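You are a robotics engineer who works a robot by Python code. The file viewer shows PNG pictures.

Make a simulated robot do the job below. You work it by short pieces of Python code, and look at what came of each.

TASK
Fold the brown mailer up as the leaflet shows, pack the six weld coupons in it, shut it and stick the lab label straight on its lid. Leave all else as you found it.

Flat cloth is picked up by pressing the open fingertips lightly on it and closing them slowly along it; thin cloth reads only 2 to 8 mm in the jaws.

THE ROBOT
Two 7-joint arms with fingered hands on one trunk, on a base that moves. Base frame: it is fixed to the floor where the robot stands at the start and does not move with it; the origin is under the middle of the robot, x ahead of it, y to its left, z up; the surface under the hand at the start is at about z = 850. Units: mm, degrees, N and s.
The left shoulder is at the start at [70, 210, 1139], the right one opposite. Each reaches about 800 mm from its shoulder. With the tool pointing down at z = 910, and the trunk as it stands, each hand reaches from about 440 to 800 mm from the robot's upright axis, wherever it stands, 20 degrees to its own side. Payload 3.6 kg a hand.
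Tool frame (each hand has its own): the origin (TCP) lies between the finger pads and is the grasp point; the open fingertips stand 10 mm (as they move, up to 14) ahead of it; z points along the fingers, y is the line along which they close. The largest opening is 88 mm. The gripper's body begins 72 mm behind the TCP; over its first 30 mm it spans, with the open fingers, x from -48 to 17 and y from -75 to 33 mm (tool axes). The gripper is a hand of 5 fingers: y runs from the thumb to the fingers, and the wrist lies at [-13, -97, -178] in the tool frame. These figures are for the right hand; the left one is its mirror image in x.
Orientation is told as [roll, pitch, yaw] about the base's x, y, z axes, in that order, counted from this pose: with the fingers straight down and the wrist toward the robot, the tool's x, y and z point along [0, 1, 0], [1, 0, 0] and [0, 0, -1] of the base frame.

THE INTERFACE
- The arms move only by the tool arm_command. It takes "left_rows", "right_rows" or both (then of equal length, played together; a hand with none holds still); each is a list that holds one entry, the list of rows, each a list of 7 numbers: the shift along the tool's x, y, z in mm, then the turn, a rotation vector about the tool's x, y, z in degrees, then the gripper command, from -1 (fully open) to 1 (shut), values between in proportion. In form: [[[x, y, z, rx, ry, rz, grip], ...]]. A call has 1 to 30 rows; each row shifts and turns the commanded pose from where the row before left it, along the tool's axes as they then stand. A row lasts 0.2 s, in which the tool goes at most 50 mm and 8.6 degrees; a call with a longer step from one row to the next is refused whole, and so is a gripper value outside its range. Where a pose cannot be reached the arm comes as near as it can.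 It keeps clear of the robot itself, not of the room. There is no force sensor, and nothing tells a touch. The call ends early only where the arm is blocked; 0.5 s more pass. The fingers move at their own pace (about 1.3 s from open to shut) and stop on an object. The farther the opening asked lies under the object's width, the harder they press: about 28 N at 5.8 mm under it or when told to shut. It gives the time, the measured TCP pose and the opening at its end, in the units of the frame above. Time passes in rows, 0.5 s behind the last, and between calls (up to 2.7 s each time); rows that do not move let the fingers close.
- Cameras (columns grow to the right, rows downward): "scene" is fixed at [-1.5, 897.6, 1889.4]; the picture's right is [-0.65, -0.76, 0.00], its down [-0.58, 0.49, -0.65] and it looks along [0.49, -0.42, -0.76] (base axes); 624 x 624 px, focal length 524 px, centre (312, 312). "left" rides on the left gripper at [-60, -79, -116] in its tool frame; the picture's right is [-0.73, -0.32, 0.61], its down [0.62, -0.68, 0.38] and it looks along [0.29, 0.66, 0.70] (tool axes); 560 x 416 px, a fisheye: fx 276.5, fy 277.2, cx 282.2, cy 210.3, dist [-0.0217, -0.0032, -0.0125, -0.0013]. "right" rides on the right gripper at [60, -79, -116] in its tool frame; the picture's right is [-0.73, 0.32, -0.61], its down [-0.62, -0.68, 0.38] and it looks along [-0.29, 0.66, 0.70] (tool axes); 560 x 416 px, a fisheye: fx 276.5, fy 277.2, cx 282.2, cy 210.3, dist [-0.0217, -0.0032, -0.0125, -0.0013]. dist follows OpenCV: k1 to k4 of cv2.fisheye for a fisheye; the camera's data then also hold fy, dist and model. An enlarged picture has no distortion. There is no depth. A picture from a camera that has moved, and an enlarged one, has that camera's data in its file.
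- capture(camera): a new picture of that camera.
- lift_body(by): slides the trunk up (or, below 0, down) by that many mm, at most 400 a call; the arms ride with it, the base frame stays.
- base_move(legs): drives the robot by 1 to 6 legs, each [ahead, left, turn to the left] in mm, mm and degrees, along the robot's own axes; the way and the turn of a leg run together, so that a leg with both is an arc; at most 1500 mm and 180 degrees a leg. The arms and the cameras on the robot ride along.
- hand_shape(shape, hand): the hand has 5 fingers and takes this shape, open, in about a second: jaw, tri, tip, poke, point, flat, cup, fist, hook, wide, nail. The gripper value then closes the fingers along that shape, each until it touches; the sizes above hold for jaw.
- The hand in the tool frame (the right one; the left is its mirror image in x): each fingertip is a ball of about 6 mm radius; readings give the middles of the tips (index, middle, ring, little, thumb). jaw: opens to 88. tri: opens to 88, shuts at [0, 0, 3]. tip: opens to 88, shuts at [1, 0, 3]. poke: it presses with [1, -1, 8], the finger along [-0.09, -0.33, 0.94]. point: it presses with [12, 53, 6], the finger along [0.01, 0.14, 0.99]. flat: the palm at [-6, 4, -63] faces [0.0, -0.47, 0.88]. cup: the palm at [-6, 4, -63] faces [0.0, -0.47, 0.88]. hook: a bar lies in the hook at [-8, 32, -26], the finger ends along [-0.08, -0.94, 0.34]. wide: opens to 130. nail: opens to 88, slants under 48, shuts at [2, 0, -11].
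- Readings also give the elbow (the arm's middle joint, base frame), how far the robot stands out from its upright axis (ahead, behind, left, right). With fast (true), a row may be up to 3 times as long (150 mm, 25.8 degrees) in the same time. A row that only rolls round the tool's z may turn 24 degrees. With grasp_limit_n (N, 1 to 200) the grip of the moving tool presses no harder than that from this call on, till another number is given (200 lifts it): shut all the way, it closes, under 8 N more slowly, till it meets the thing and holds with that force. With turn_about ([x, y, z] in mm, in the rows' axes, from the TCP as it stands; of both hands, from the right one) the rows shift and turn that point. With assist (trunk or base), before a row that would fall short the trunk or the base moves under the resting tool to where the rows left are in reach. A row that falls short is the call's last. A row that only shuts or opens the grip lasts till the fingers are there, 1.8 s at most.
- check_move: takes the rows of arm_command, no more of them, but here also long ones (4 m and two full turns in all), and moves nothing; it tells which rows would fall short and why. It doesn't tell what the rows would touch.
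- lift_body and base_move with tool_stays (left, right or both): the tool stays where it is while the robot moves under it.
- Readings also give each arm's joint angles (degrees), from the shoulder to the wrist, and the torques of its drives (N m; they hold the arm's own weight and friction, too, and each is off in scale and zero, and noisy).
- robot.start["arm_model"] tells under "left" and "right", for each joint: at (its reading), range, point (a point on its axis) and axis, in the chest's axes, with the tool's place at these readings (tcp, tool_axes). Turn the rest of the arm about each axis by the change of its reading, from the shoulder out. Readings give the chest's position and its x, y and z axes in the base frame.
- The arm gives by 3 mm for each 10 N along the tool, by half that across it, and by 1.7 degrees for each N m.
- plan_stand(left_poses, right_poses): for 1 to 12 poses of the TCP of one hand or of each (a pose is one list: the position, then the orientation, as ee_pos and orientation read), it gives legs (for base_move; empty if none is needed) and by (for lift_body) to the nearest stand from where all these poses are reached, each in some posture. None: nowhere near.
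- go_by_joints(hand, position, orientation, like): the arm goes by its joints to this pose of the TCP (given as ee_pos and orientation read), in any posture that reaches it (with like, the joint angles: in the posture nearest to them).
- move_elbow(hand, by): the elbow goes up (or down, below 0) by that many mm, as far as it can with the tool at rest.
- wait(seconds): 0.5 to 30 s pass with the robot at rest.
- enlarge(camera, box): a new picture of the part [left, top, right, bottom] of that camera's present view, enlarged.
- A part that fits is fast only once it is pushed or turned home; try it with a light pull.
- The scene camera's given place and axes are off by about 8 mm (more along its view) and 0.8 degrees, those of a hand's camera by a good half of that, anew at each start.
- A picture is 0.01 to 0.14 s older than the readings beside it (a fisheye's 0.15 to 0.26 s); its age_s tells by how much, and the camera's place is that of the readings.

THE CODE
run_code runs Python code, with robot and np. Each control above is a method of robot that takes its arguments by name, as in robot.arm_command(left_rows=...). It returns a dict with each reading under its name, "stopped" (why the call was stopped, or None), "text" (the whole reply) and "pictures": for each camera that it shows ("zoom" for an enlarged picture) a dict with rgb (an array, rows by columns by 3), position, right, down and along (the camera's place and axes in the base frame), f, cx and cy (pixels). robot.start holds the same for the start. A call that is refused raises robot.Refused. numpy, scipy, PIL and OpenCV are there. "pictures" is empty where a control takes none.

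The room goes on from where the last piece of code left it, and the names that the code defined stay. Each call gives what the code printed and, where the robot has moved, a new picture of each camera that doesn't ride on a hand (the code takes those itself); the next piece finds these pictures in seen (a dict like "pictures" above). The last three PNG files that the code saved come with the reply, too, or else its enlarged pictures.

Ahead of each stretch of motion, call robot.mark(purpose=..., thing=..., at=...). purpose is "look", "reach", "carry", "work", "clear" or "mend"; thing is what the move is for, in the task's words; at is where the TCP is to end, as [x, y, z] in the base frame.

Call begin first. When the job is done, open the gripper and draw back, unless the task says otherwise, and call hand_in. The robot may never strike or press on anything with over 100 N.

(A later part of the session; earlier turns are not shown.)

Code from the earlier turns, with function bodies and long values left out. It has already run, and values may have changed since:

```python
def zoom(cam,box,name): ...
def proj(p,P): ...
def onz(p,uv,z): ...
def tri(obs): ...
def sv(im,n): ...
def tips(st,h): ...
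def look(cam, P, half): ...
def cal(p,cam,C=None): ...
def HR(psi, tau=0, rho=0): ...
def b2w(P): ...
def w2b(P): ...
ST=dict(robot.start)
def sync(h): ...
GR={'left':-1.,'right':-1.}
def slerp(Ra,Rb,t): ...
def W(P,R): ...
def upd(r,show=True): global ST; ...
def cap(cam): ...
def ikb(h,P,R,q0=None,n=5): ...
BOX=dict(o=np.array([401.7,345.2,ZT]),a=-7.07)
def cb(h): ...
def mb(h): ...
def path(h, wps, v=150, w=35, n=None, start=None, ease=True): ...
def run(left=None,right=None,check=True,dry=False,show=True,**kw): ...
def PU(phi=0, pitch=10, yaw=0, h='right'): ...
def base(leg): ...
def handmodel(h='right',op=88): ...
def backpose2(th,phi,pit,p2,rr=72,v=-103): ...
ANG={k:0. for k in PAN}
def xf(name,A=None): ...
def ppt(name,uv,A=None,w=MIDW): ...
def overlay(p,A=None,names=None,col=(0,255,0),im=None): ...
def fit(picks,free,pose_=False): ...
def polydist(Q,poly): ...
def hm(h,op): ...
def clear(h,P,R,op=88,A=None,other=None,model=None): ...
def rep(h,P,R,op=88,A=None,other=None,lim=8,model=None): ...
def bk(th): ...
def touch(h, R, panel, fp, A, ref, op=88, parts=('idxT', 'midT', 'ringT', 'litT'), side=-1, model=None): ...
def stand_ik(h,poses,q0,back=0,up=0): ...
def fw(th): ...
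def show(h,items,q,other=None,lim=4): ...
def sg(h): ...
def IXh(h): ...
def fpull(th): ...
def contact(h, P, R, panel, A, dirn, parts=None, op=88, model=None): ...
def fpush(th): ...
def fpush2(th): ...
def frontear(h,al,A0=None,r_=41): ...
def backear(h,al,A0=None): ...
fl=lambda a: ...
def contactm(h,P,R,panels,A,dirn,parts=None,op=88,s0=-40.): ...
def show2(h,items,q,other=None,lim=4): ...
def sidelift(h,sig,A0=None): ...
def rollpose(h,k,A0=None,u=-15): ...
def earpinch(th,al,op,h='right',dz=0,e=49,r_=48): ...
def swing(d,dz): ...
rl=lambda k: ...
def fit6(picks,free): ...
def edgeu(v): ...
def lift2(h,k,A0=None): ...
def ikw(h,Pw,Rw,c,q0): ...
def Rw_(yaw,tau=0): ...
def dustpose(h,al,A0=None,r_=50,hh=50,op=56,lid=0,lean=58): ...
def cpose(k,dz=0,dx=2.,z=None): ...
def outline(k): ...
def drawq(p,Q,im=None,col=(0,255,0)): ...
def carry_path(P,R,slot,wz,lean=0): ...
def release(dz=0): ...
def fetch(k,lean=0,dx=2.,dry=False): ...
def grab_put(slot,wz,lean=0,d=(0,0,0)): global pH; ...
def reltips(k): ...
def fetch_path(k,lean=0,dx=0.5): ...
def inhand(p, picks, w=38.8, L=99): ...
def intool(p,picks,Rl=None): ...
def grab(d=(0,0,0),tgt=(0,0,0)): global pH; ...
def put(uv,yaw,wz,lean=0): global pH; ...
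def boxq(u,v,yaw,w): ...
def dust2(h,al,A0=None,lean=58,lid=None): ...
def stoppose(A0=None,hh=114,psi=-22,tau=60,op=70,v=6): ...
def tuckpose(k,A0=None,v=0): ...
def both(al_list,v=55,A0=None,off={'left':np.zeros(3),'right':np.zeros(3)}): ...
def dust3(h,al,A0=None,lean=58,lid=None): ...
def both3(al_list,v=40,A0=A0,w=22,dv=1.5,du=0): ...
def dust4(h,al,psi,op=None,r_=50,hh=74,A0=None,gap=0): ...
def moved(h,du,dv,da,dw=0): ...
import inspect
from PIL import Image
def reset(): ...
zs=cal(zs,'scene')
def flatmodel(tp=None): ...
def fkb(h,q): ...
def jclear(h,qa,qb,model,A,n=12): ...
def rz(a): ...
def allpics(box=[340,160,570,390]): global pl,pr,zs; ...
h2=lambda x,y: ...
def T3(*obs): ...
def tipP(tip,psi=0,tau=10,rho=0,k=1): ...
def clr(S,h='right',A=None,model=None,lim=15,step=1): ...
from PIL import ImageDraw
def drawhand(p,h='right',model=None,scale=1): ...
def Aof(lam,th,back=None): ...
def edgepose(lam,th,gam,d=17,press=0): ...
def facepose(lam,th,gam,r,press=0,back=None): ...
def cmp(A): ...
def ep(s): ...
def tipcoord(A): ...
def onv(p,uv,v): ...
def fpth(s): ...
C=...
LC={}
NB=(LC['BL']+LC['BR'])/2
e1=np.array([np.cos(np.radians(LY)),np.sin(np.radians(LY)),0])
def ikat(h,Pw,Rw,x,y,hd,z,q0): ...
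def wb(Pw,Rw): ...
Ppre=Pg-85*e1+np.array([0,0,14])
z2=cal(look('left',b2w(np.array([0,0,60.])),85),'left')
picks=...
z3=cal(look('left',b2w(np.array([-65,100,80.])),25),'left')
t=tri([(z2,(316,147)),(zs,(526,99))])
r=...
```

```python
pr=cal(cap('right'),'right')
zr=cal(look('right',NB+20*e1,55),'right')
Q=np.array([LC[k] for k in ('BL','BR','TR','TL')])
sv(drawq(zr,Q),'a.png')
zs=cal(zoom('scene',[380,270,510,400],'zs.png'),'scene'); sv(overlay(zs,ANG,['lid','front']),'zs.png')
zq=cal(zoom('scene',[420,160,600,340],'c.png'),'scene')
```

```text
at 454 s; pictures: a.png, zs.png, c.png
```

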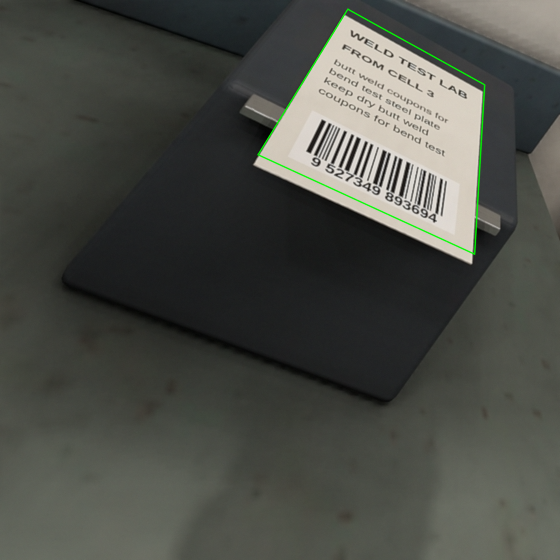

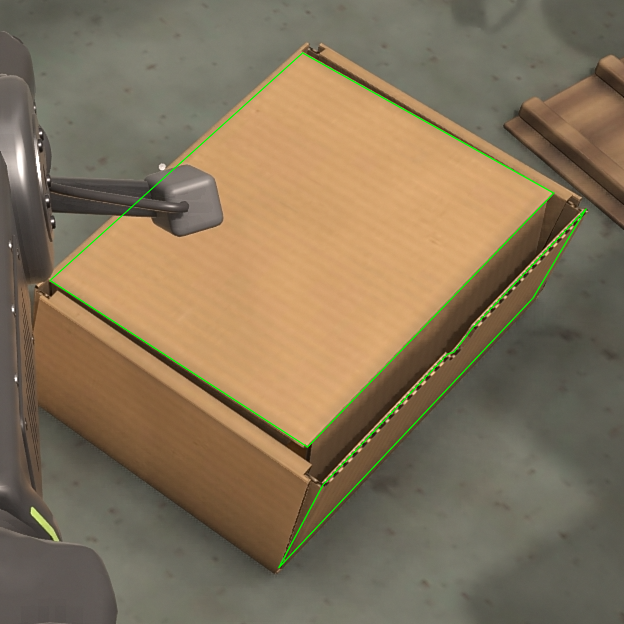

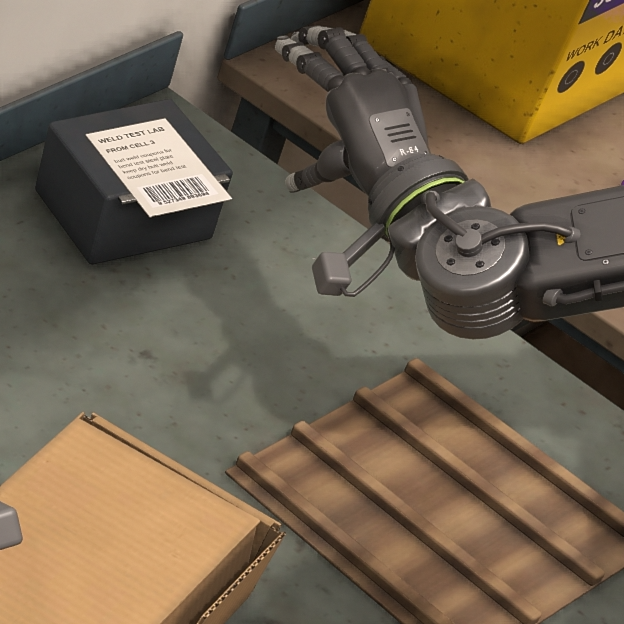

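```python
t=tri([(z2,(317,147)),(zq,(297,424))]); print(t, tri([(z2,(373,72)),(zq,(410,361))]))
obs={'BL':(254,165),'BR':(473,263),'TL':(345,15),'TR':(484,93)}
for k,uv in obs.items(): print(k,tri(C[k]+[(zr,uv)]), onz(zr,uv,928))
if t[0][2]<885:
    r=robot.lift_body(by=-130); upd(r,False); sync('left'); sync('right')
    print(r['stopped'],ST['chest position'],ST['right_ee_pos'],ST['left_ee_pos'],ST['right_elbow'])
```

```text
(array([ 415.7, -132.1,  874.4]), [1.8, 1.8]) (array([ 399.9, -258.2,  875.1]), [1.9, 1.9])
BL (array([ 617.1, -181.6,  927.2]), [0.4, 1.4, 0.9, 1.9]) [ 612.7 -179.9  928. ]
BR (array([ 587.8, -251.3,  927.7]), [0.2, 1.3, 1.2, 1.7]) [ 584.8 -249.4  928. ]
TL (array([ 723. , -226.4,  926.6]), [0.2, 1.4, 1.0, 1.9]) [ 715.7 -223.1  928. ]
TR (array([ 692.7, -295.5,  927.3]), [0.2, 0.4, 2.3, 2.5]) [ 686.1 -291.9  928. ]
None [-99.4, 200.8, 1189.8] [529.6, -188.5, 944.8] [415.9, 369.1, 999.7] [114.8, -257.4, 1095.3]
at 458 s; pictures: scene
```

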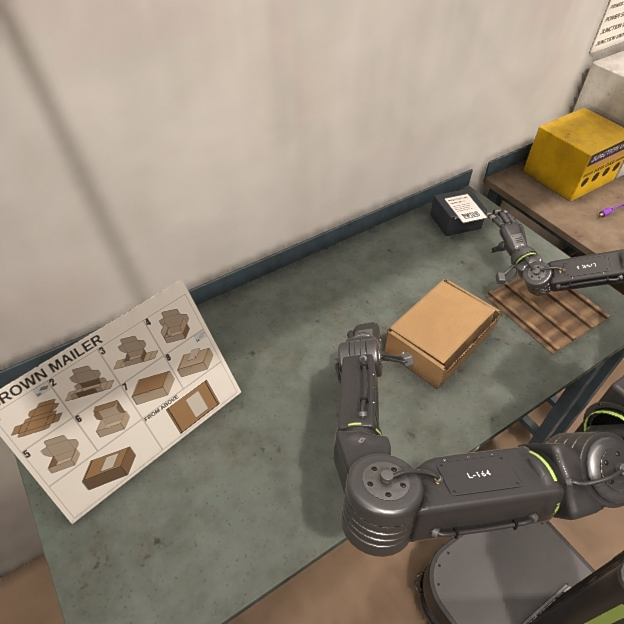

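```python
pr=cal(cap('right'),'right')
zr2=cal(look('right',NB+20*e1,65),'right')
sv(drawq(zr2,Q),'a.png')
zq=cal(zoom('scene',[420,160,600,340],'c.png'),'scene')
```

```text
at 462 s; pictures: a.png, c.png
```

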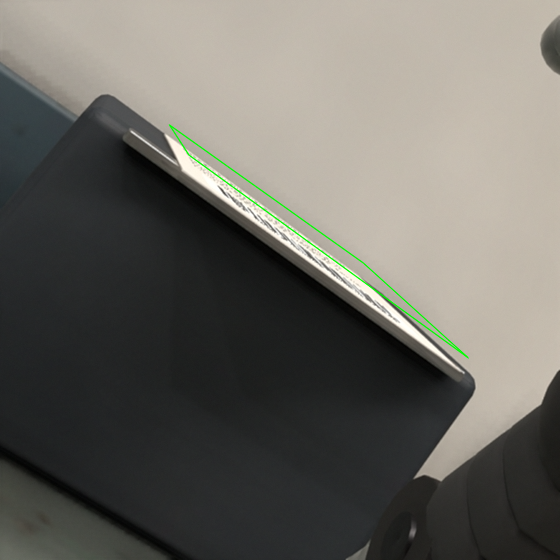

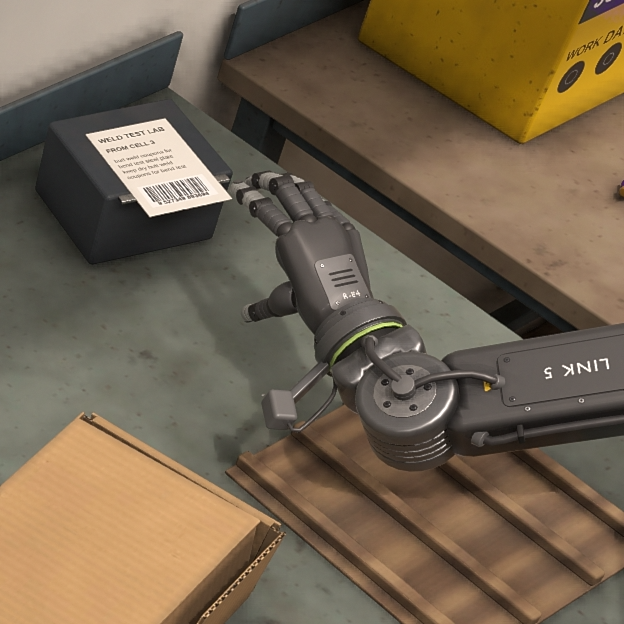

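```python
BL=tri([(zr,(254,165)),(zr2,(182,167))]);BR=tri([(zr,(473,263)),(zr2,(463,372))]);print(BL,BR)
BL2=tri([(zr,(254,165)),(zr2,(182,167)),(zq,(149,217))]);BR2=tri([(zr,(473,263)),(zr2,(463,372)),(zq,(231,199))]);print(BL2,BR2)
print(tri([(zr,(240,113)),(zr2,(126,137))]))
print(np.array(ST['right_fingertips']))
# where do the fingertips sit in the picture, as a check of the camera's calibration
T=tips(ST,'right'); print(T); im=Image.fromarray(pr['rgb']).resize((1120,832),Image.LANCZOS); d=ImageDraw.Draw(im)
for t in T:
    uv=np.array(proj(pr,t)).ravel()*2+.5; d.ellipse([uv[0]-3,uv[1]-3,uv[0]+3,uv[1]+3],fill=(255,0,0))
im.save('b.png')
```

```text
(array([ 616.6, -181.7,  925.3]), [0.3, 0.3]) (array([ 588.3, -252.9,  925.1]), [0.1, 0.1])
(array([ 618. , -182.4,  925. ]), [0.7, 0.3, 0.5]) (array([ 589.5, -253.7,  924.8]), [0.6, 0.3, 0.5])
(array([ 642.8, -180.2,  922.3]), [0.0, 0.0])
[[  5.1  49.1   2.5]
 [ -9.2  50.5   2.5]
 [-23.7  51.2  -0.1]
 [-36.3  46.2 -15.4]
 [  0.  -50.3   0. ]]
[[ 557.2 -195.1  985.3]
 [ 552.3 -208.6  986.3]
 [ 544.9 -221.2  988.1]
 [ 525.6 -226.8  991.8]
 [ 505.4 -177.8  902.1]]
at 462 s; pictures: b.png
```

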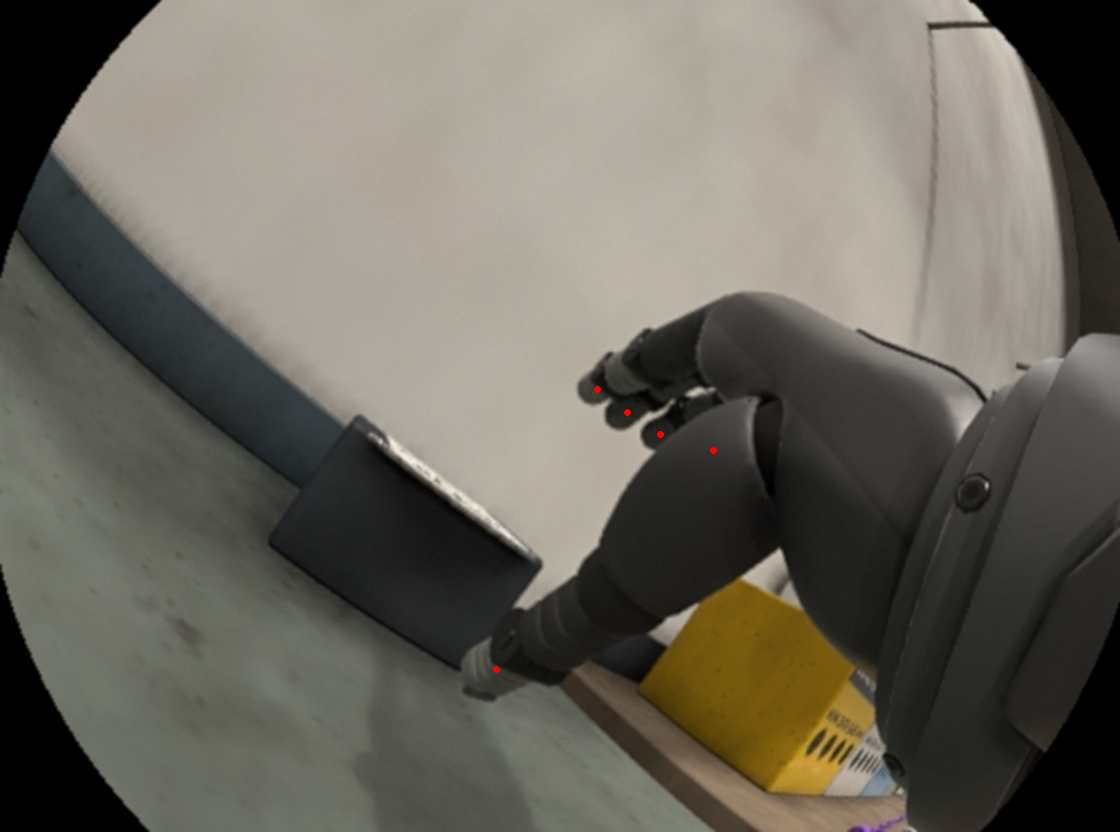

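```python
for op in (0,8,30):
  N_,P_,r_=hm('right',op)
  for tau in (58,):
    R=Rw_(0,tau); print('op',op,'tau',tau)
    print('  ',' '.join(f"{n}({(R@p)[0]:.0f},{(R@p)[2]:.0f},r{r:.0f})" for n,p,r in zip(N_,P_,r_) if n[:2]=='th' or n in('idxT','ringT','litT')))
print(np.array(ST['left_fingertips']))
zt=cal(zoom('left',[140,130,380,370],'a.png'),'left')
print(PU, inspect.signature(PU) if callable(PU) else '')
zw=cal(zoom('scene',[490,225,600,335],'b.png'),'scene')
```

```text
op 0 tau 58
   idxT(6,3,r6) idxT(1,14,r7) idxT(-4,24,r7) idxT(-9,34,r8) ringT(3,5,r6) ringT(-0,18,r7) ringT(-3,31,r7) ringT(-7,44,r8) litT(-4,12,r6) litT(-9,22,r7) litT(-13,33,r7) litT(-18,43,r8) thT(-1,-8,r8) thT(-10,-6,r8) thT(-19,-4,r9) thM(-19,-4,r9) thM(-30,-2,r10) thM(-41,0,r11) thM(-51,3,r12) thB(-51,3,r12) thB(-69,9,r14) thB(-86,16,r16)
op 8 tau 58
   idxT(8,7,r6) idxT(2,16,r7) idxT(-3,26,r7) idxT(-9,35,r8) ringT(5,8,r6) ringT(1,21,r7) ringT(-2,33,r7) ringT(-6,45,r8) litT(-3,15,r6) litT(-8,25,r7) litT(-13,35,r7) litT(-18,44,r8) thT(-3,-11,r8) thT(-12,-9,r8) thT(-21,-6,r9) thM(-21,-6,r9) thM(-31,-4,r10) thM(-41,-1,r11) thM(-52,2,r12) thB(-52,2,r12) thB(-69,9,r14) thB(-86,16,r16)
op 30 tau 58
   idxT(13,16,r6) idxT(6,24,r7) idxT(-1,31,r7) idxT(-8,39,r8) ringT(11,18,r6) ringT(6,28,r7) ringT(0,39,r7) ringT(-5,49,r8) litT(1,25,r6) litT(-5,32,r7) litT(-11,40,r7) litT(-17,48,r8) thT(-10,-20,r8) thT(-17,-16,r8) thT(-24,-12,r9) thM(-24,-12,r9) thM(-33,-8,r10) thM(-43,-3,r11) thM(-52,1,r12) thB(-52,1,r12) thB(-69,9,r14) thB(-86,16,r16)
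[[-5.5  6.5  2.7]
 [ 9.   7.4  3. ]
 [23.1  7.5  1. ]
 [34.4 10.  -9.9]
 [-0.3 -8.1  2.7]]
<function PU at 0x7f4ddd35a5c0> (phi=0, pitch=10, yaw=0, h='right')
at 465 s; pictures: a.png, b.png
```

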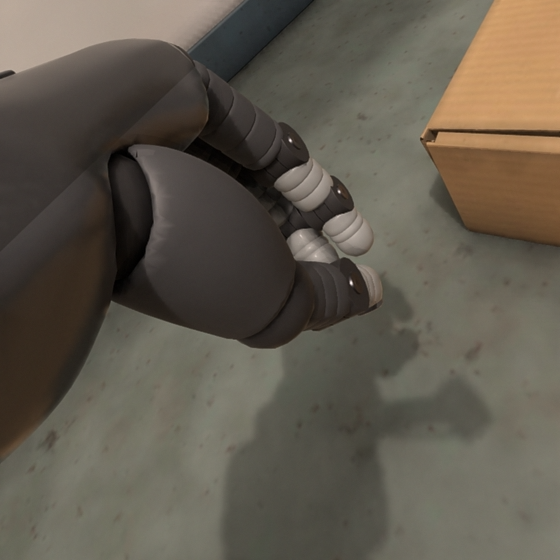

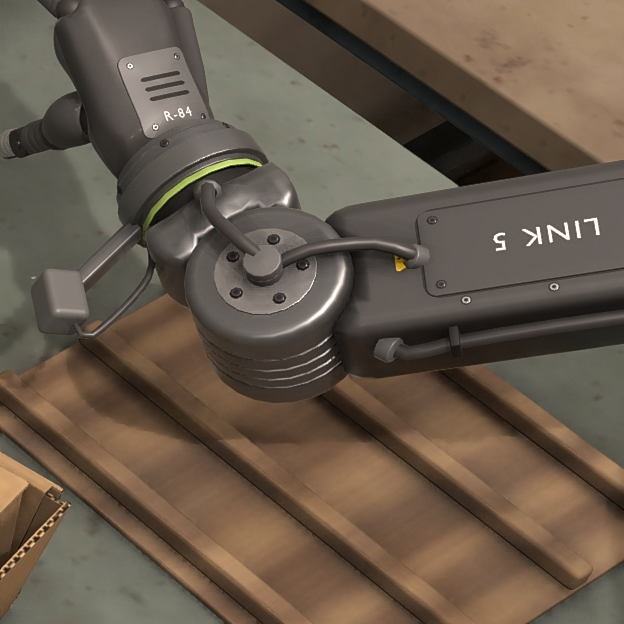

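```python
LY=-22.5; e1=np.array([np.cos(np.radians(LY)),np.sin(np.radians(LY)),0]); e2=np.array([-e1[1],e1[0],0])
NB=np.array([602.8,-217.6,924.7]); TAU=57
Pg=NB+13*e1+2*e2+np.array([0,0,0.9]); Rg=Rw_(LY,TAU)
Pgb,Rgb=wb(Pg,Rg); P1b,_=wb(Pg-30*e1+np.array([0,0,2]),Rg)
S=path('right',[(P1b,Rgb,0.15),(Pgb,Rgb,0.2)],n=7)
robot.mark(purpose='reach',thing='lab label',at=[float(x) for x in Pg])
ok=run(right=S)
print(ST['right_ee_pos'],Pg,tips(ST,'right'))
```

```text
left box [ 33.1 227.5 149.8] ori [-15.5  -9.8 -37. ] open 2.4 q [ 121.   72. -134.  115.  106.  -25.    2.] dev [1.7 0.8 0.1] 0.0
right box [ 169.7 -381.6   75.4] ori [ -0.2 -56.8 -22.4] open 33.3 q [ 65.  35. -94.  54. -41. -48. 132.] dev [ 2.2 -0.7 -0.2] 0.2
[617.8, -221.2, 925.4] [ 615.6 -220.7  925.6] [[ 634.  -222.3  942.2]
 [ 628.5 -235.5  942.4]
 [ 621.1 -247.5  945.7]
 [ 608.3 -257.2  952.3]
 [ 607.2 -216.5  905.1]]
at 468 s; pictures: scene
```

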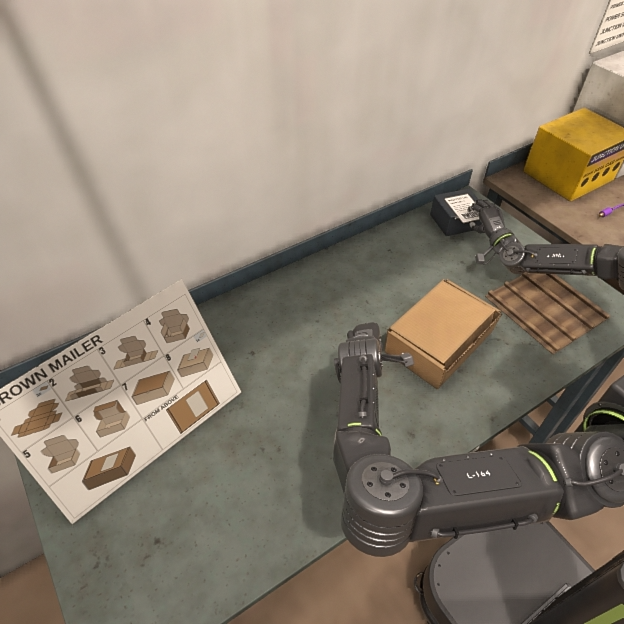

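```python
zr3=cal(look('right',Pg,70),'right'); 
Q2_=np.array([NB+38*e2,NB-38*e2,NB-38*e2+115*e1,NB+38*e2+115*e1])+np.array([0,0,.5])
sv(drawq(zr3,Q2_),'a.png')
zq=cal(zoom('scene',[425,170,525,270],'b.png'),'scene')
zl=cal(look('left',Pg,25),'left'); Image.fromarray(zl['rgb']).save('c.png')
```

```text
at 468 s; pictures: a.png, b.png, c.png
```

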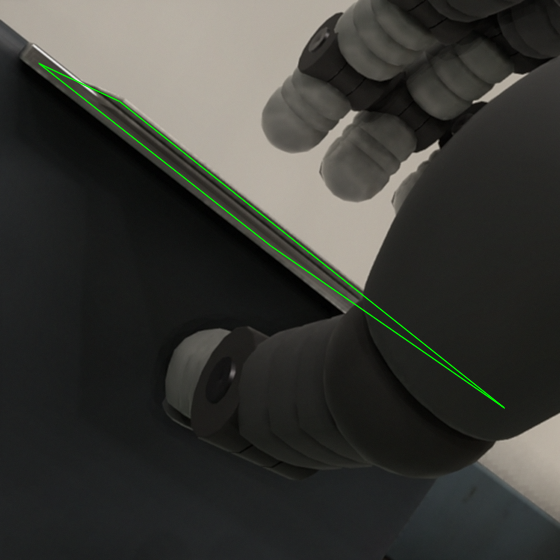

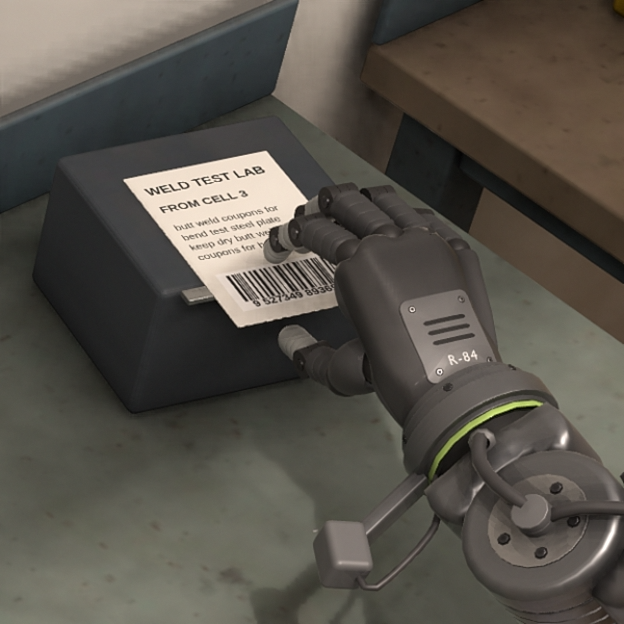

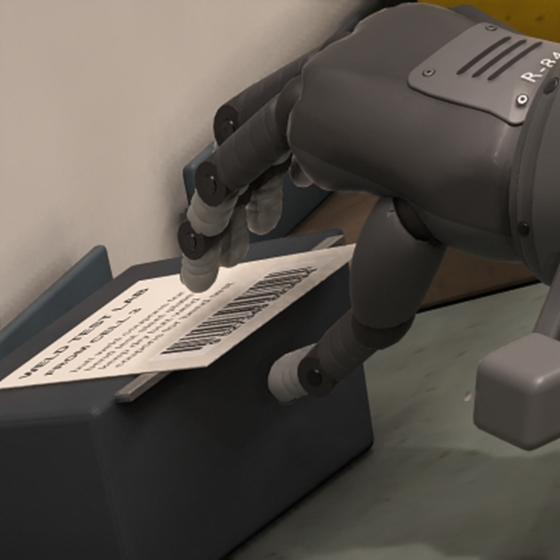

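```python
Pg2=Pg-2.0*e1; Pb,Rb_=wb(Pg2,Rg)
S=[(Pb,Rb_,g) for g in (.45,.65,.85,1,1,1)]
ok=run(right=S,grasp_limit_n=15)
print(ST['right_ee_pos'],ST['right_opening'],tips(ST,'right'),np.array(ST['right_fingertips']))
```

```text
left box [ 33.2 227.6 149.6] ori [-15.5  -9.8 -37. ] open 2.4 q [ 121.   72. -134.  115.  106.  -25.    2.] dev [ 1.8  0.9 -0.1] 0.0
right box [ 166.6 -380.    75.1] ori [ -0.4 -56.9 -22.1] open 5.6 q [ 65.  35. -94.  56. -41. -48. 132.] dev [ 0.9 -0.  -0.5] 0.2
[614.6, -219.9, 925.1] 5.6 [[ 622.  -217.3  928. ]
 [ 617.5 -232.3  930.2]
 [ 608.  -242.3  929. ]
 [ 595.7 -250.3  935.3]
 [ 612.  -218.9  919. ]] [[  5.2   5.6   3.3]
 [-10.4   8.3   3.5]
 [-23.2   4.5   0. ]
 [-35.4   5.2 -10.4]
 [  0.   -6.6   1. ]]
at 471 s; pictures: scene
```

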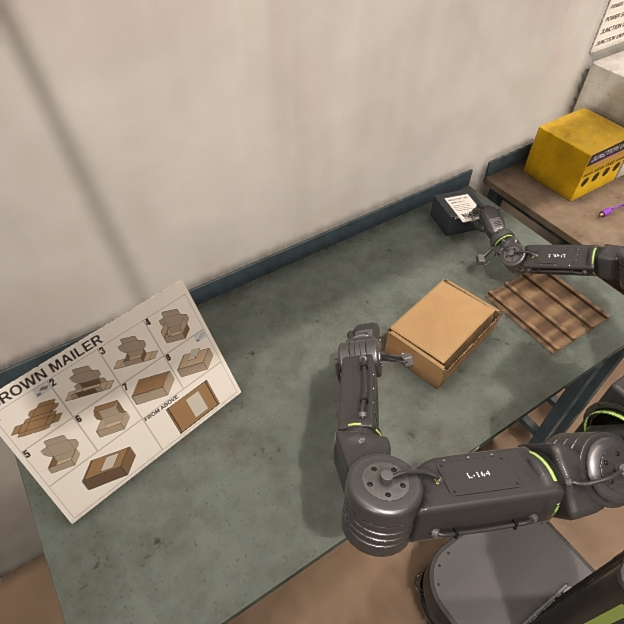

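```python
zr3=cal(look('right',Pg,70),'right'); 
sv(drawq(zr3,Q2_),'a.png')
zq=cal(zoom('scene',[425,170,525,270],'b.png'),'scene')
zl=cal(look('left',Pg+20*e1,30),'left'); Image.fromarray(zl['rgb']).save('c.png')
```

```text
at 471 s; pictures: a.png, b.png, c.png
```

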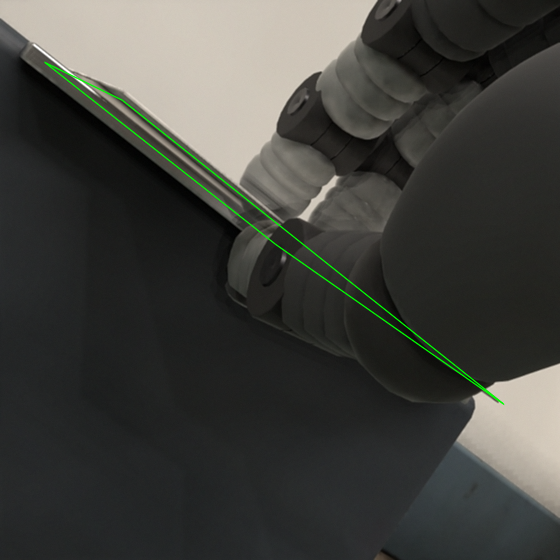

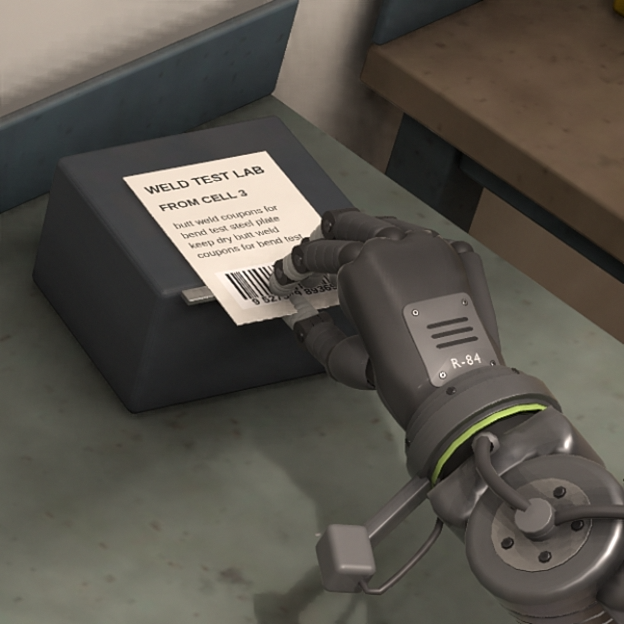

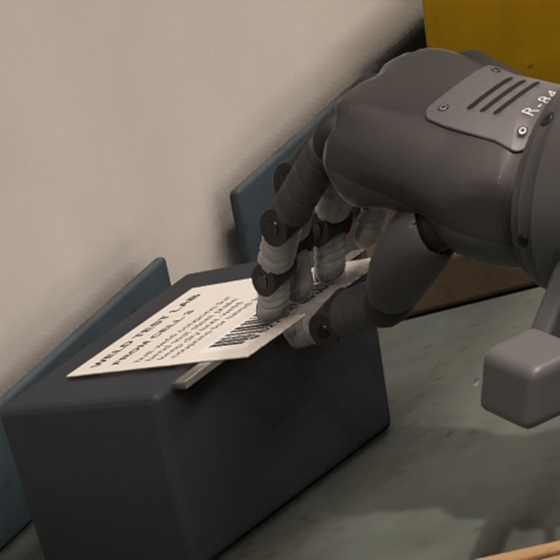

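```python
S=[]
for up,bk,ta in ((2,0.5,57),(6,2,57.5),(13,5,59),(23,10,61),(35,17,63),(47,25,65),(57,33,66.5),(63,38,67)):
    Pb,Rb_=wb(Pg2-bk*e1+np.array([0,0,up]),Rw_(LY,ta)); S.append((Pb,Rb_,1))
robot.mark(purpose='carry',thing='lab label',at=[float(x) for x in b2w(S[-1][0])])
ok=run(right=S)
print(ST['right_ee_pos'],ST['right_opening'],np.array(ST['right_fingertips']))
```

```text
left box [ 33.4 227.4 149.5] ori [-15.5  -9.8 -37. ] open 2.4 q [ 121.   72. -134.  115.  106.  -25.    2.] dev [ 2.   0.7 -0.2] 0.0
right box [ 133.1 -362.3  139.7] ori [ -0.4 -66.8 -22.2] open 0.7 q [ 67.  44. -94.  75. -44. -62. 127.] dev [ 0.7 -0.5  1.1] 0.3
[579.4, -205.8, 989.7] 0.7 [[  6.    6.3   3.6]
 [ -8.7   3.7   3.3]
 [-23.6   3.7  -0.1]
 [-35.    1.6 -11.2]
 [  0.9  -1.7   1. ]]
at 473 s; pictures: scene
```

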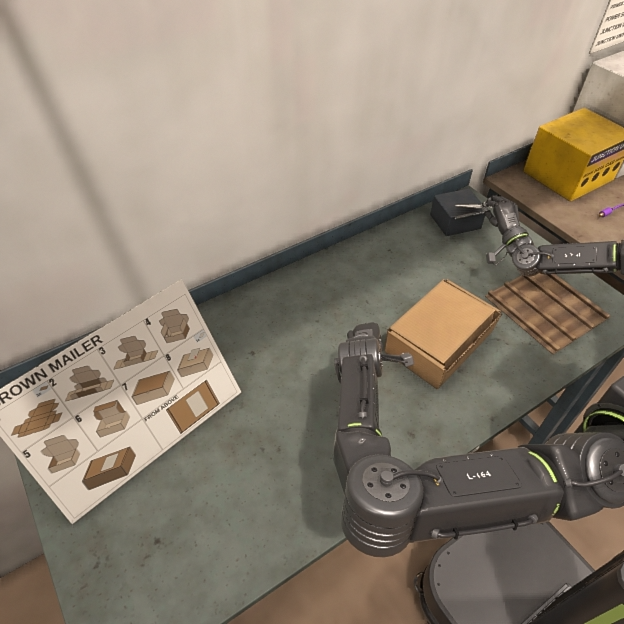

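```python
Pw=np.array(ST['right_ee_pos'])
zr3=cal(look('right',Pw+30*e1,110),'right'); Image.fromarray(zr3['rgb']).save('a.png')
zq=cal(zoom('scene',[425,160,535,270],'b.png'),'scene')
zl=cal(look('left',Pw+30*e1-np.array([0,0,15]),36),'left'); Image.fromarray(zl['rgb']).save('c.png')
```

```text
at 473 s; pictures: a.png, b.png, c.png
```

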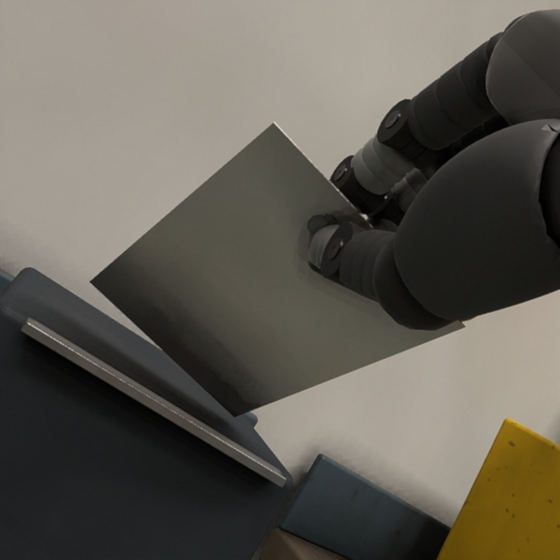

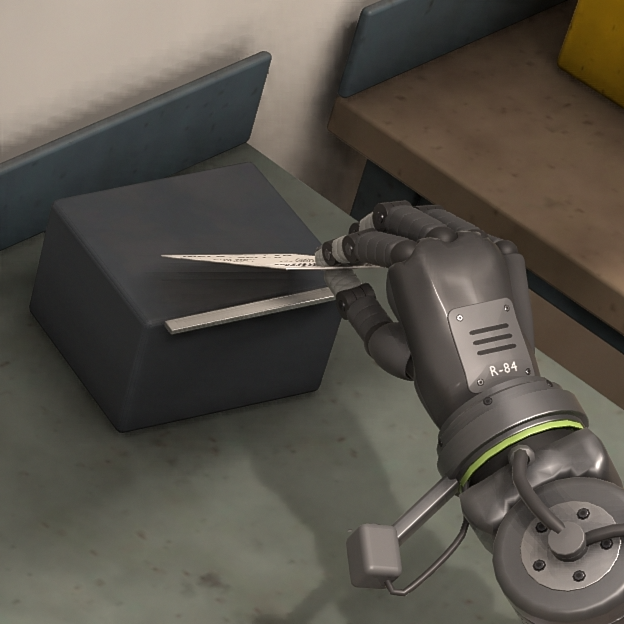

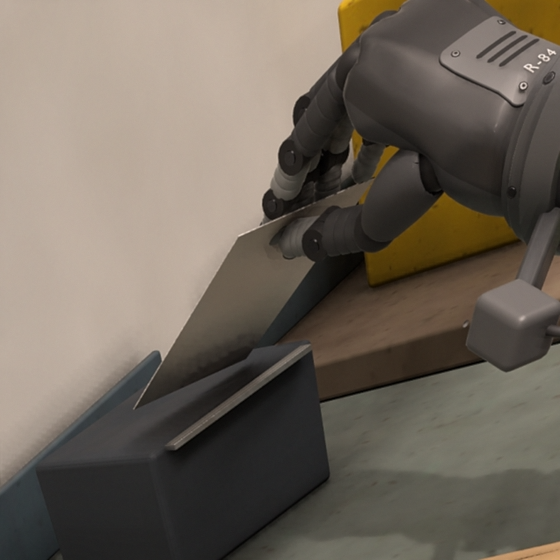

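```python
from scipy.optimize import least_squares
from scipy.spatial.transform import Rotation as Rot
LL,LW=114.,76.
LCO={'NL':(-LL/2,LW/2,0),'NR':(-LL/2,-LW/2,0),'FL':(LL/2,LW/2,0),'FR':(LL/2,-LW/2,0)}
def labfit(obs,x0):
    def res(x):
        R=Rot.from_euler('xyz',x[3:],degrees=True).as_matrix(); o=[]
        for p,k,uv in obs:
            Pw=x[:3]+R@np.array(LCO[k]); dist=np.linalg.norm(Pw-p['position'])
            o+=list((np.array(proj(p,Pw)).ravel()-uv)*dist/p['f'])
        return np.array(o)
    s=least_squares(res,np.array(x0,float)); R=Rot.from_euler('xyz',s.x[3:],degrees=True).as_matrix()
    print('centre',s.x[:3],'rpy',s.x[3:],'res mm',s.fun)
    return s.x[:3],R
def labcorners(c,R): return np.array([c+R@np.array(LCO[k]) for k in ('NL','NR','FR','FL')])
def handpose():
    P,R=mb('right'); return W(P,R)
obs=[(zr3,'NL',(275,123)),(zr3,'FL',(91,283)),(zr3,'FR',(235,416)),(zr3,'NR',(465,325)),(zl,'NL',(238,235)),(zl,'FL',(135,409)),(zq,'FL',(161,256)),(zq,'NL',(287,269))]
c_,R_=labfit(obs,[610,-220,960,15,35,-22]); print(labcorners(c_,R_))
Ph,Rh=handpose(); cL=Rh.T@(c_-Ph); RL_=Rh.T@R_; print(cL,RL_.round(2))
print('tips in label frame',(tips(ST,'right')-c_)@R_)
sv(drawq(zr3,labcorners(c_,R_)),'a.png')
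```

```text
centre [ 615.7 -223.   965. ] rpy [ 10.7  33.4 -21.3] res mm [ 1.3 -0.4  0.5 -0.6  0.9  0.6  1.4  0.1 -0.1  0.9 -1.8  1.2  0.3  0.3 -0.1 -0.3]
[[ 588.6 -172.3 1002.3]
 [ 554.2 -239.   990.5]
 [ 642.8 -273.6  927.7]
 [ 677.2 -206.9  939.4]]
[-1.8 -6.9 46.6] [[ 0.   1.  -0.2]
 [-0.2  0.2  1. ]
 [ 1.   0.   0.2]]
tips in label frame [[-44.5   9.5   3.8]
 [-44.6  -5.4   3.8]
 [-48.3 -20.1   5.8]
 [-59.  -31.8   3.8]
 [-45.7   3.1  -3.6]]
at 473 s; pictures: a.png
```

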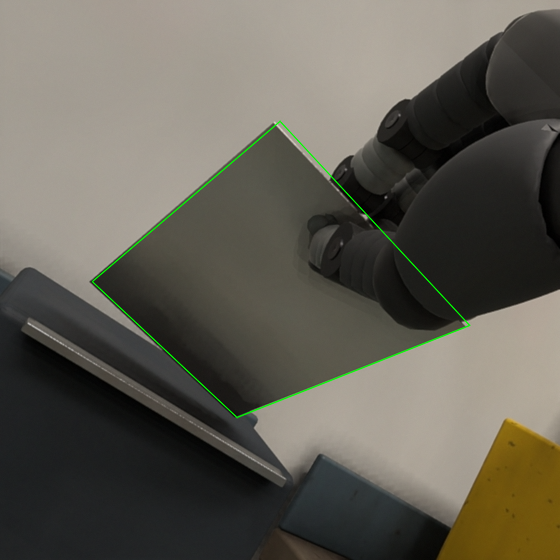

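```python
z=zoom('scene',[125,335,245,455],'a.png')
z=zoom('scene',[160,370,230,440],'b.png')
```

```text
at 473 s; pictures: a.png, b.png
```

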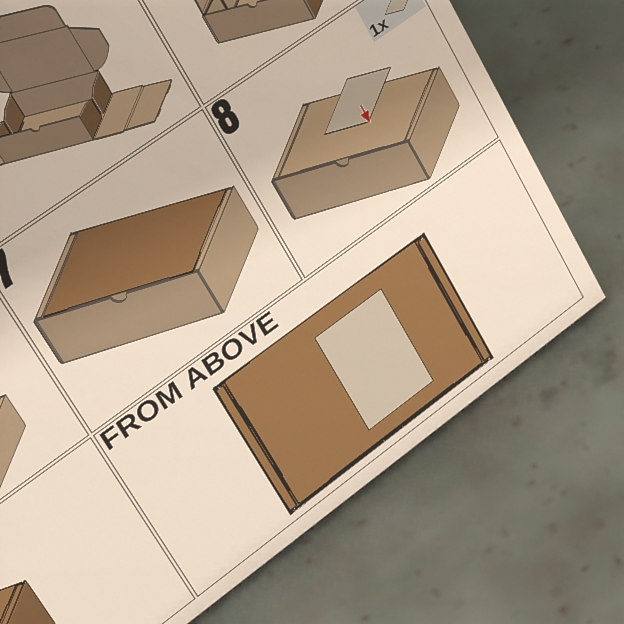

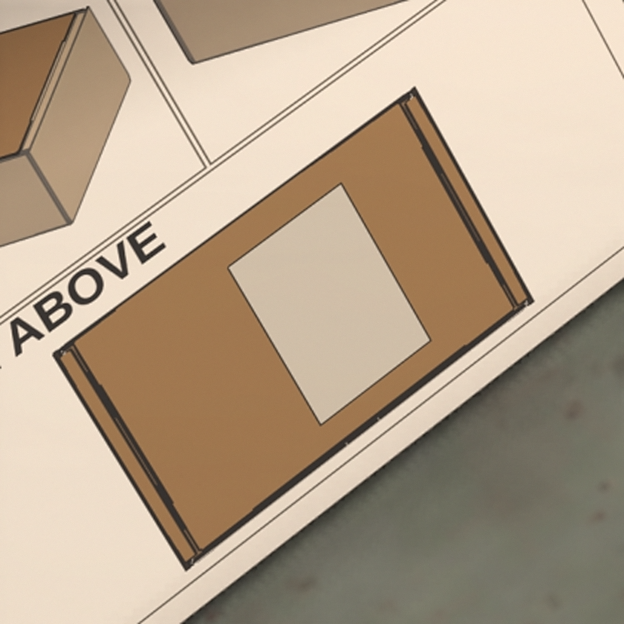

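```python
import cv2
H_=cv2.getPerspectiveTransform(np.float32([(53,354),(416,87),(533,301),(187,570)]),np.float32([(78.5,120),(78.5,-120),(-78.5,-120),(-78.5,120)]))
q=cv2.perspectiveTransform(np.float32([[(228,268),(342,183),(431,341),(321,425)]]),H_)[0];print(q,q.mean(0))
```

```text
[[ 57.3  18.7]
 [ 57.6 -57.9]
 [-58.  -57.8]
 [-57.5  18.4]] [ -0.1 -19.6]
at 473 s; pictures: none, as the robot has not moved
```

```python
VL=-19.6; UF=4+LL/2
def lidtop(u): 
    a=ppt('lid',(155,0),w=0).ravel(); b=ppt('lid',(304,0),w=0).ravel(); return a[2]+(b[2]-a[2])*(u-a[0])/(b[0]-a[0])
def ry(a):
    a=np.radians(a);return np.array([[np.cos(a),0,np.sin(a)],[0,1,0],[-np.sin(a),0,np.cos(a)]])
def hand_for(far,pitch):
    Rl_=ry(pitch); c=np.array(far,float)-Rl_@np.array([LL/2,0,0]); Rh=Rl_@RL_.T
    return c-Rh@cL,Rh
Phv,Rhv=hand_for((UF,VL,lidtop(UF)+15),33.4); print(Phv,Rhv.round(2),lidtop(UF))
Pc,Rc=cb('right')
S=path('right',[(Pc+np.array([-18,14,24]),slerp(Rc,Rhv,.05),1),(np.array([30,-190,178.]),slerp(Rc,Rhv,.55),1),(Phv+np.array([0,-30,14]),slerp(Rc,Rhv,.95),1),(Phv,Rhv,1)],v=125)
for P,R,g in S: print(labcorners(P+R@cL,R@RL_)[2].round(),end=' ')
robot.mark(purpose='carry',thing='lab label',at=[float(x) for x in b2w(Phv)])
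ok=run(right=S)
print(ST['right_opening'],np.array(ST['right_fingertips']))
```

```text
[-26.9 -17.1 152.2] [[-0.1  0.4  0.9]
 [ 1.   0.2  0. ]
 [-0.2  0.9 -0.4]] 81.53265641815506
[ 183. -430.   85.] [ 172. -419.  101.] [ 163. -396.  104.] [ 155. -374.  107.] [ 146. -351.  109.] [ 137. -329.  112.] [ 129. -306.  114.] [ 120. -283.  117.] [ 111. -260.  119.] [ 103. -237.  120.] [  96. -213.  118.] [  89. -189.  117.] [  82. -165.  115.] [  75. -141.  114.] [  68. -116.  112.] [ 61. -92. 111.] [ 61. -69. 101.] [ 61. -58.  97.] left box [ 33.2 227.9 149.5] ori [-15.5  -9.8 -37. ] open 2.4 q [ 121.   72. -134.  115.  106.  -25.    2.] dev [ 1.8  1.2 -0.2] 0.0
right box [-25.9 -17.  151.4] ori [-21.8 -64.9  30.9] open 1.8 q [ 51.  40. -91. 125. -56. -69.  91.] dev [ 1.   0.2 -0.8] 0.2
1.8 [[  7.    4.7   2.6]
 [ -8.2   3.8   1.8]
 [-23.6   3.7  -0.1]
 [-33.7   2.5 -10.1]
 [  1.4  -3.    1.6]]
at 478 s; pictures: scene
```

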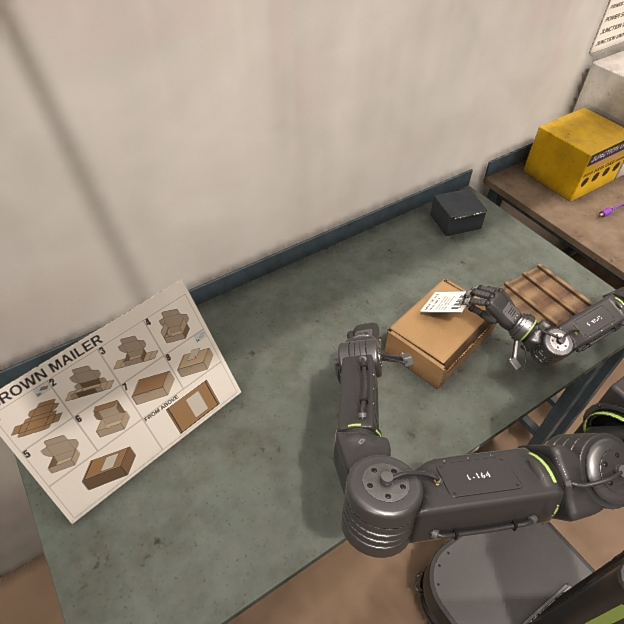

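```python
Ph,Rh=handpose(); Qp=labcorners(Ph+Rh@cL,Rh@RL_)
zr3=cal(look('right',Qp.mean(0),125),'right'); sv(drawq(zr3,Qp),'a.png')
zq=cal(zoom('scene',[385,262,510,387],'b.png'),'scene'); sv(drawq(zq,Qp),'b.png')
zl=cal(look('left',Qp.mean(0),90),'left'); sv(drawq(zl,Qp),'c.png')
```

```text
at 478 s; pictures: a.png, b.png, c.png
```

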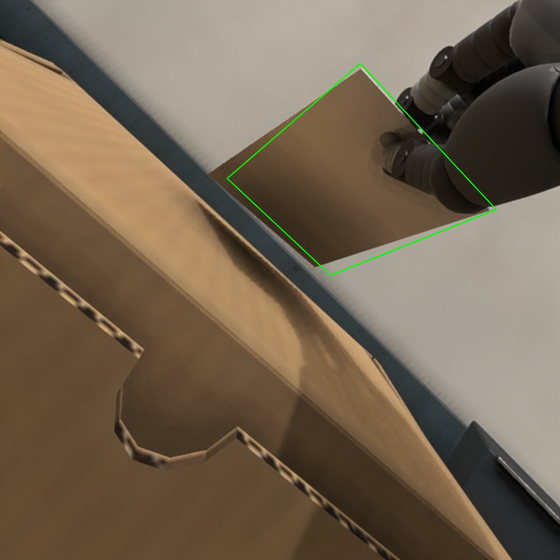

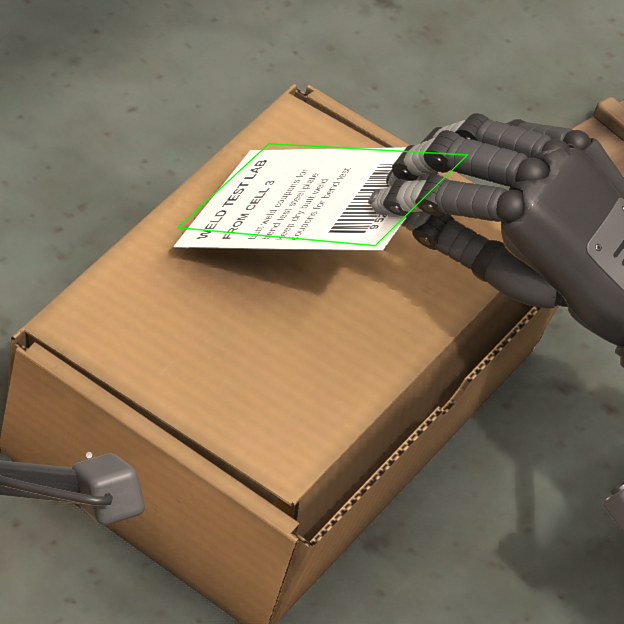

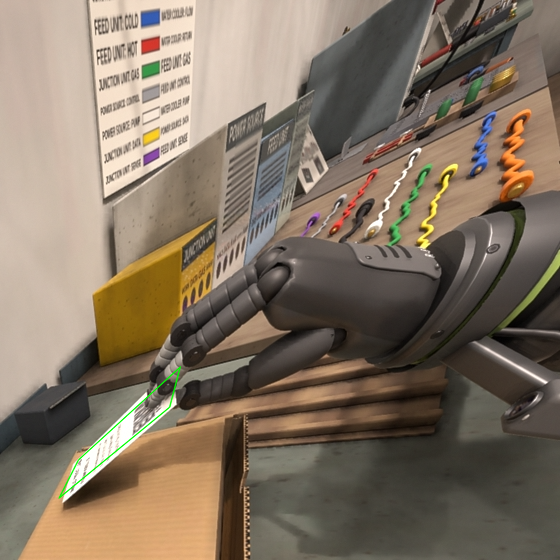

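```python
obs=[(zr3,'NL',(361,70)),(zr3,'FL',(208,172)),(zr3,'FR',(318,267)),(zr3,'NR',(491,208)),(zq,'FL',(173,247)),(zq,'NL',(384,250)),(zq,'FR',(250,150)),(zl,'FL',(64,502))]
x0=list(Qp.mean(0))+[0,33,10]
c_,R_=labfit(obs,x0); print(np.array([w2b(q) for q in labcorners(c_,R_)]))
c1,R1x=labfit(obs[:4],x0); c2,R2x=labfit(obs[4:7],x0)
print('tips in label frame',(tips(ST,'right')-c_)@R_)
picks=[(zq,'lid',(304.5,107.5),(295,504)),(zq,'front',(-155,115.5),(306,543)),(zq,'back',(155,-115.5),(292,87)),(zq,'back',(155,115.5),(13,338)),(zq,'front',(-145,0),(453,412))]
for p,n_,uv,px in picks: print(n_,w2b(onz(p,px,850+ppt(n_,uv).ravel()[2])),ppt(n_,uv))
print(BOX)
```

```text
centre [424.7 125.9 975.6] rpy [-1.9 34.3 12.2] res mm [ 0.9 -0.4  1.2  0.6 -0.5 -1.2  0.   0.5  1.4 -0.2  0.   0.2  1.1  0.2 -1.7  2.6]
[[-37.1  16.6 156.8]
 [-27.6 -58.8 158.8]
 [ 66.  -48.7  94.5]
 [ 56.5  26.6  92.5]]
centre [423.3 126.3 975.1] rpy [-2.1 34.1 11.7] res mm [ 0.  -0.8  0.4  0.9 -0.5 -0.7  0.1  0.5]
centre [420.1 135.7 986.9] rpy [-1.5 34.4 12.4] res mm [ 0. -0.  0.  0. -0. -0.]
tips in label frame [[-45.3  10.6   3.2]
 [-47.5  -4.5   3.4]
 [-51.  -19.6   4.3]
 [-61.6 -28.8   2.1]
 [-45.5   4.3  -4.1]]
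lid [-68.4 107.1  85.5] [[-68.6 107.5  85.5]]
front [-82.2 116.5  79.1] [[-84.1 115.5  79.1]]
back [  83.2 -113.    79.3] [[  80.7 -115.5   79.3]]
back [ 83.1 115.2  79.3] [[ 80.7 115.5  79.3]]
front [-87.    0.9  69.1] [[-83.2   0.   69.1]]
{'o': array([408.7, 140.3, 850. ]), 'a': np.float64(6.0744056798995)}
at 478 s; pictures: none, as the robot has not moved
```

```python
Ph,Rh=handpose(); cL=Rh.T@((c_+c1)/2-Ph); RL_=Rh.T@R_
Phv,Rhv=hand_for((UF,VL,lidtop(UF)+5),34.3)
RLq=HR(-60,14,-6)
PLh=np.array([50,22,128.]); PLq=np.array([46,VL+2,97.])
Pf,Rf=hand_for((UF,VL,lidtop(UF)),13)
print('R final',Pf,rep('right',Pf,Rf,op=0,lim=10),ikb('right',Pf,Rf,q0=np.array(ST['right_joint angles'])))
try: print('L',rep('left',PLq,RLq,op=3,other=('right',Pf,Rf,0),lim=25))
except Exception as e: print('other fmt',e)
def hh(PL,RL,PR,RR):
    nl,pl_,rl=hm('left',3); nr,pr_,rr=hm('right',0)
    a=PL+pl_@RL.T; b=PR+pr_@RR.T; D=np.linalg.norm(a[:,None]-b[None],axis=2)-rl[:,None]-rr[None]
    i,j=np.unravel_index(D.argmin(),D.shape); return nl[i],nr[j],D.min().round()
print(hh(PLq,RLq,Pf,Rf),hh(PLh,RLq,Phv,Rhv),hh(PLq,RLq,Phv,Rhv))
print((PLq+np.array(ST['left_fingertips'])@RLq.T).round())
PLc,RLc2=cb('left')
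SL=path('left',[(PLh+np.array([-3,60,22]),slerp(RLc2,RLq,.8),.93),(PLh,RLq,.93)],n=9)
SR_=path('right',[(Phv,Rhv,1)],n=9)
run(left=SL,right=SR_,dry=True)
```

```text
R final [-40.8 -16.6 104.3] front:thB-10,thM-10 | lid:thM-9,thT-5,thB+5 | tuck:thM-9,thT+3,thB+5 | table:wrist-36,cam-7,flange+3 (array([   9.3,   23.1,  -56.3,  102.1, -115.5,  -55.2,  114.9]), np.float64(0.0), 26, array([-441., -215.,   54.]))
L back:ringT+13,litT+18,midT+20 | lid:thT+2,midT+7,idxT+8,ringT+9
('thM', 'idxT', np.float64(58.0)) ('idxT', 'idxT', np.float64(63.0)) ('cam', 'idxP', np.float64(31.0))
[[ 45. -26.  97.]
 [ 58. -20.  95.]
 [ 70. -13.  95.]
 [ 80.  -6. 105.]
 [ 42. -12.  92.]]
CHECK: every row is in reach
left
at 478 s; pictures: scene
```

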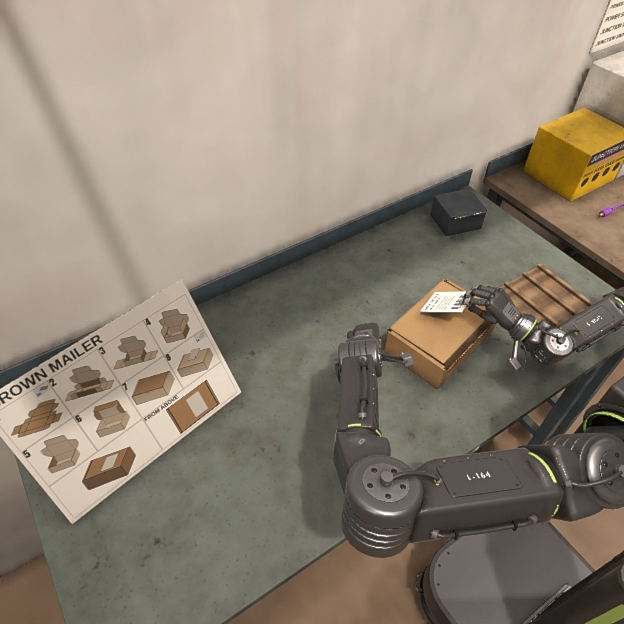

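```python
robot.mark(purpose='carry',thing='lab label',at=[float(x) for x in b2w(Phv)])
ok=run(left=SL,right=SR_)
print(ST['right_opening'],np.array(ST['right_fingertips']))
import time; r_=cap('right')
Ph,Rh=handpose(); Qp=labcorners(Ph+Rh@cL,Rh@RL_)
zr3=cal(look('right',Qp.mean(0),75),'right'); sv(drawq(zr3,Qp),'a.png')
zq=cal(zoom('scene',[385,262,510,387],'b.png'),'scene'); sv(drawq(zq,Qp),'b.png')
zl=cal(look('left',Qp.mean(0),130),'left'); sv(drawq(zl,Qp),'c.png')
```

```text
left box [ 50.7  24.2 127. ] ori [ -6.2 -13.8 -52.4] open 2.4 q [ 102.   38. -118.  102.   73.  -18.   35.] dev [ 0.7  2.2 -1. ] 0.1
right box [-23.9 -16.4 143.6] ori [-18.8 -65.5  21. ] open 1.8 q [ 36.  34. -78. 122. -61. -68.  82.] dev [ 1.7  0.2 -1.1] 0.2
1.8 [[  1.9   4.8   3.4]
 [ -9.1   3.5   2. ]
 [-23.5   3.5  -0.8]
 [-34.7   2.2 -10.6]
 [ -0.4  -3.3   0.9]]
at 480 s; pictures: scene, a.png, b.png, c.png
```

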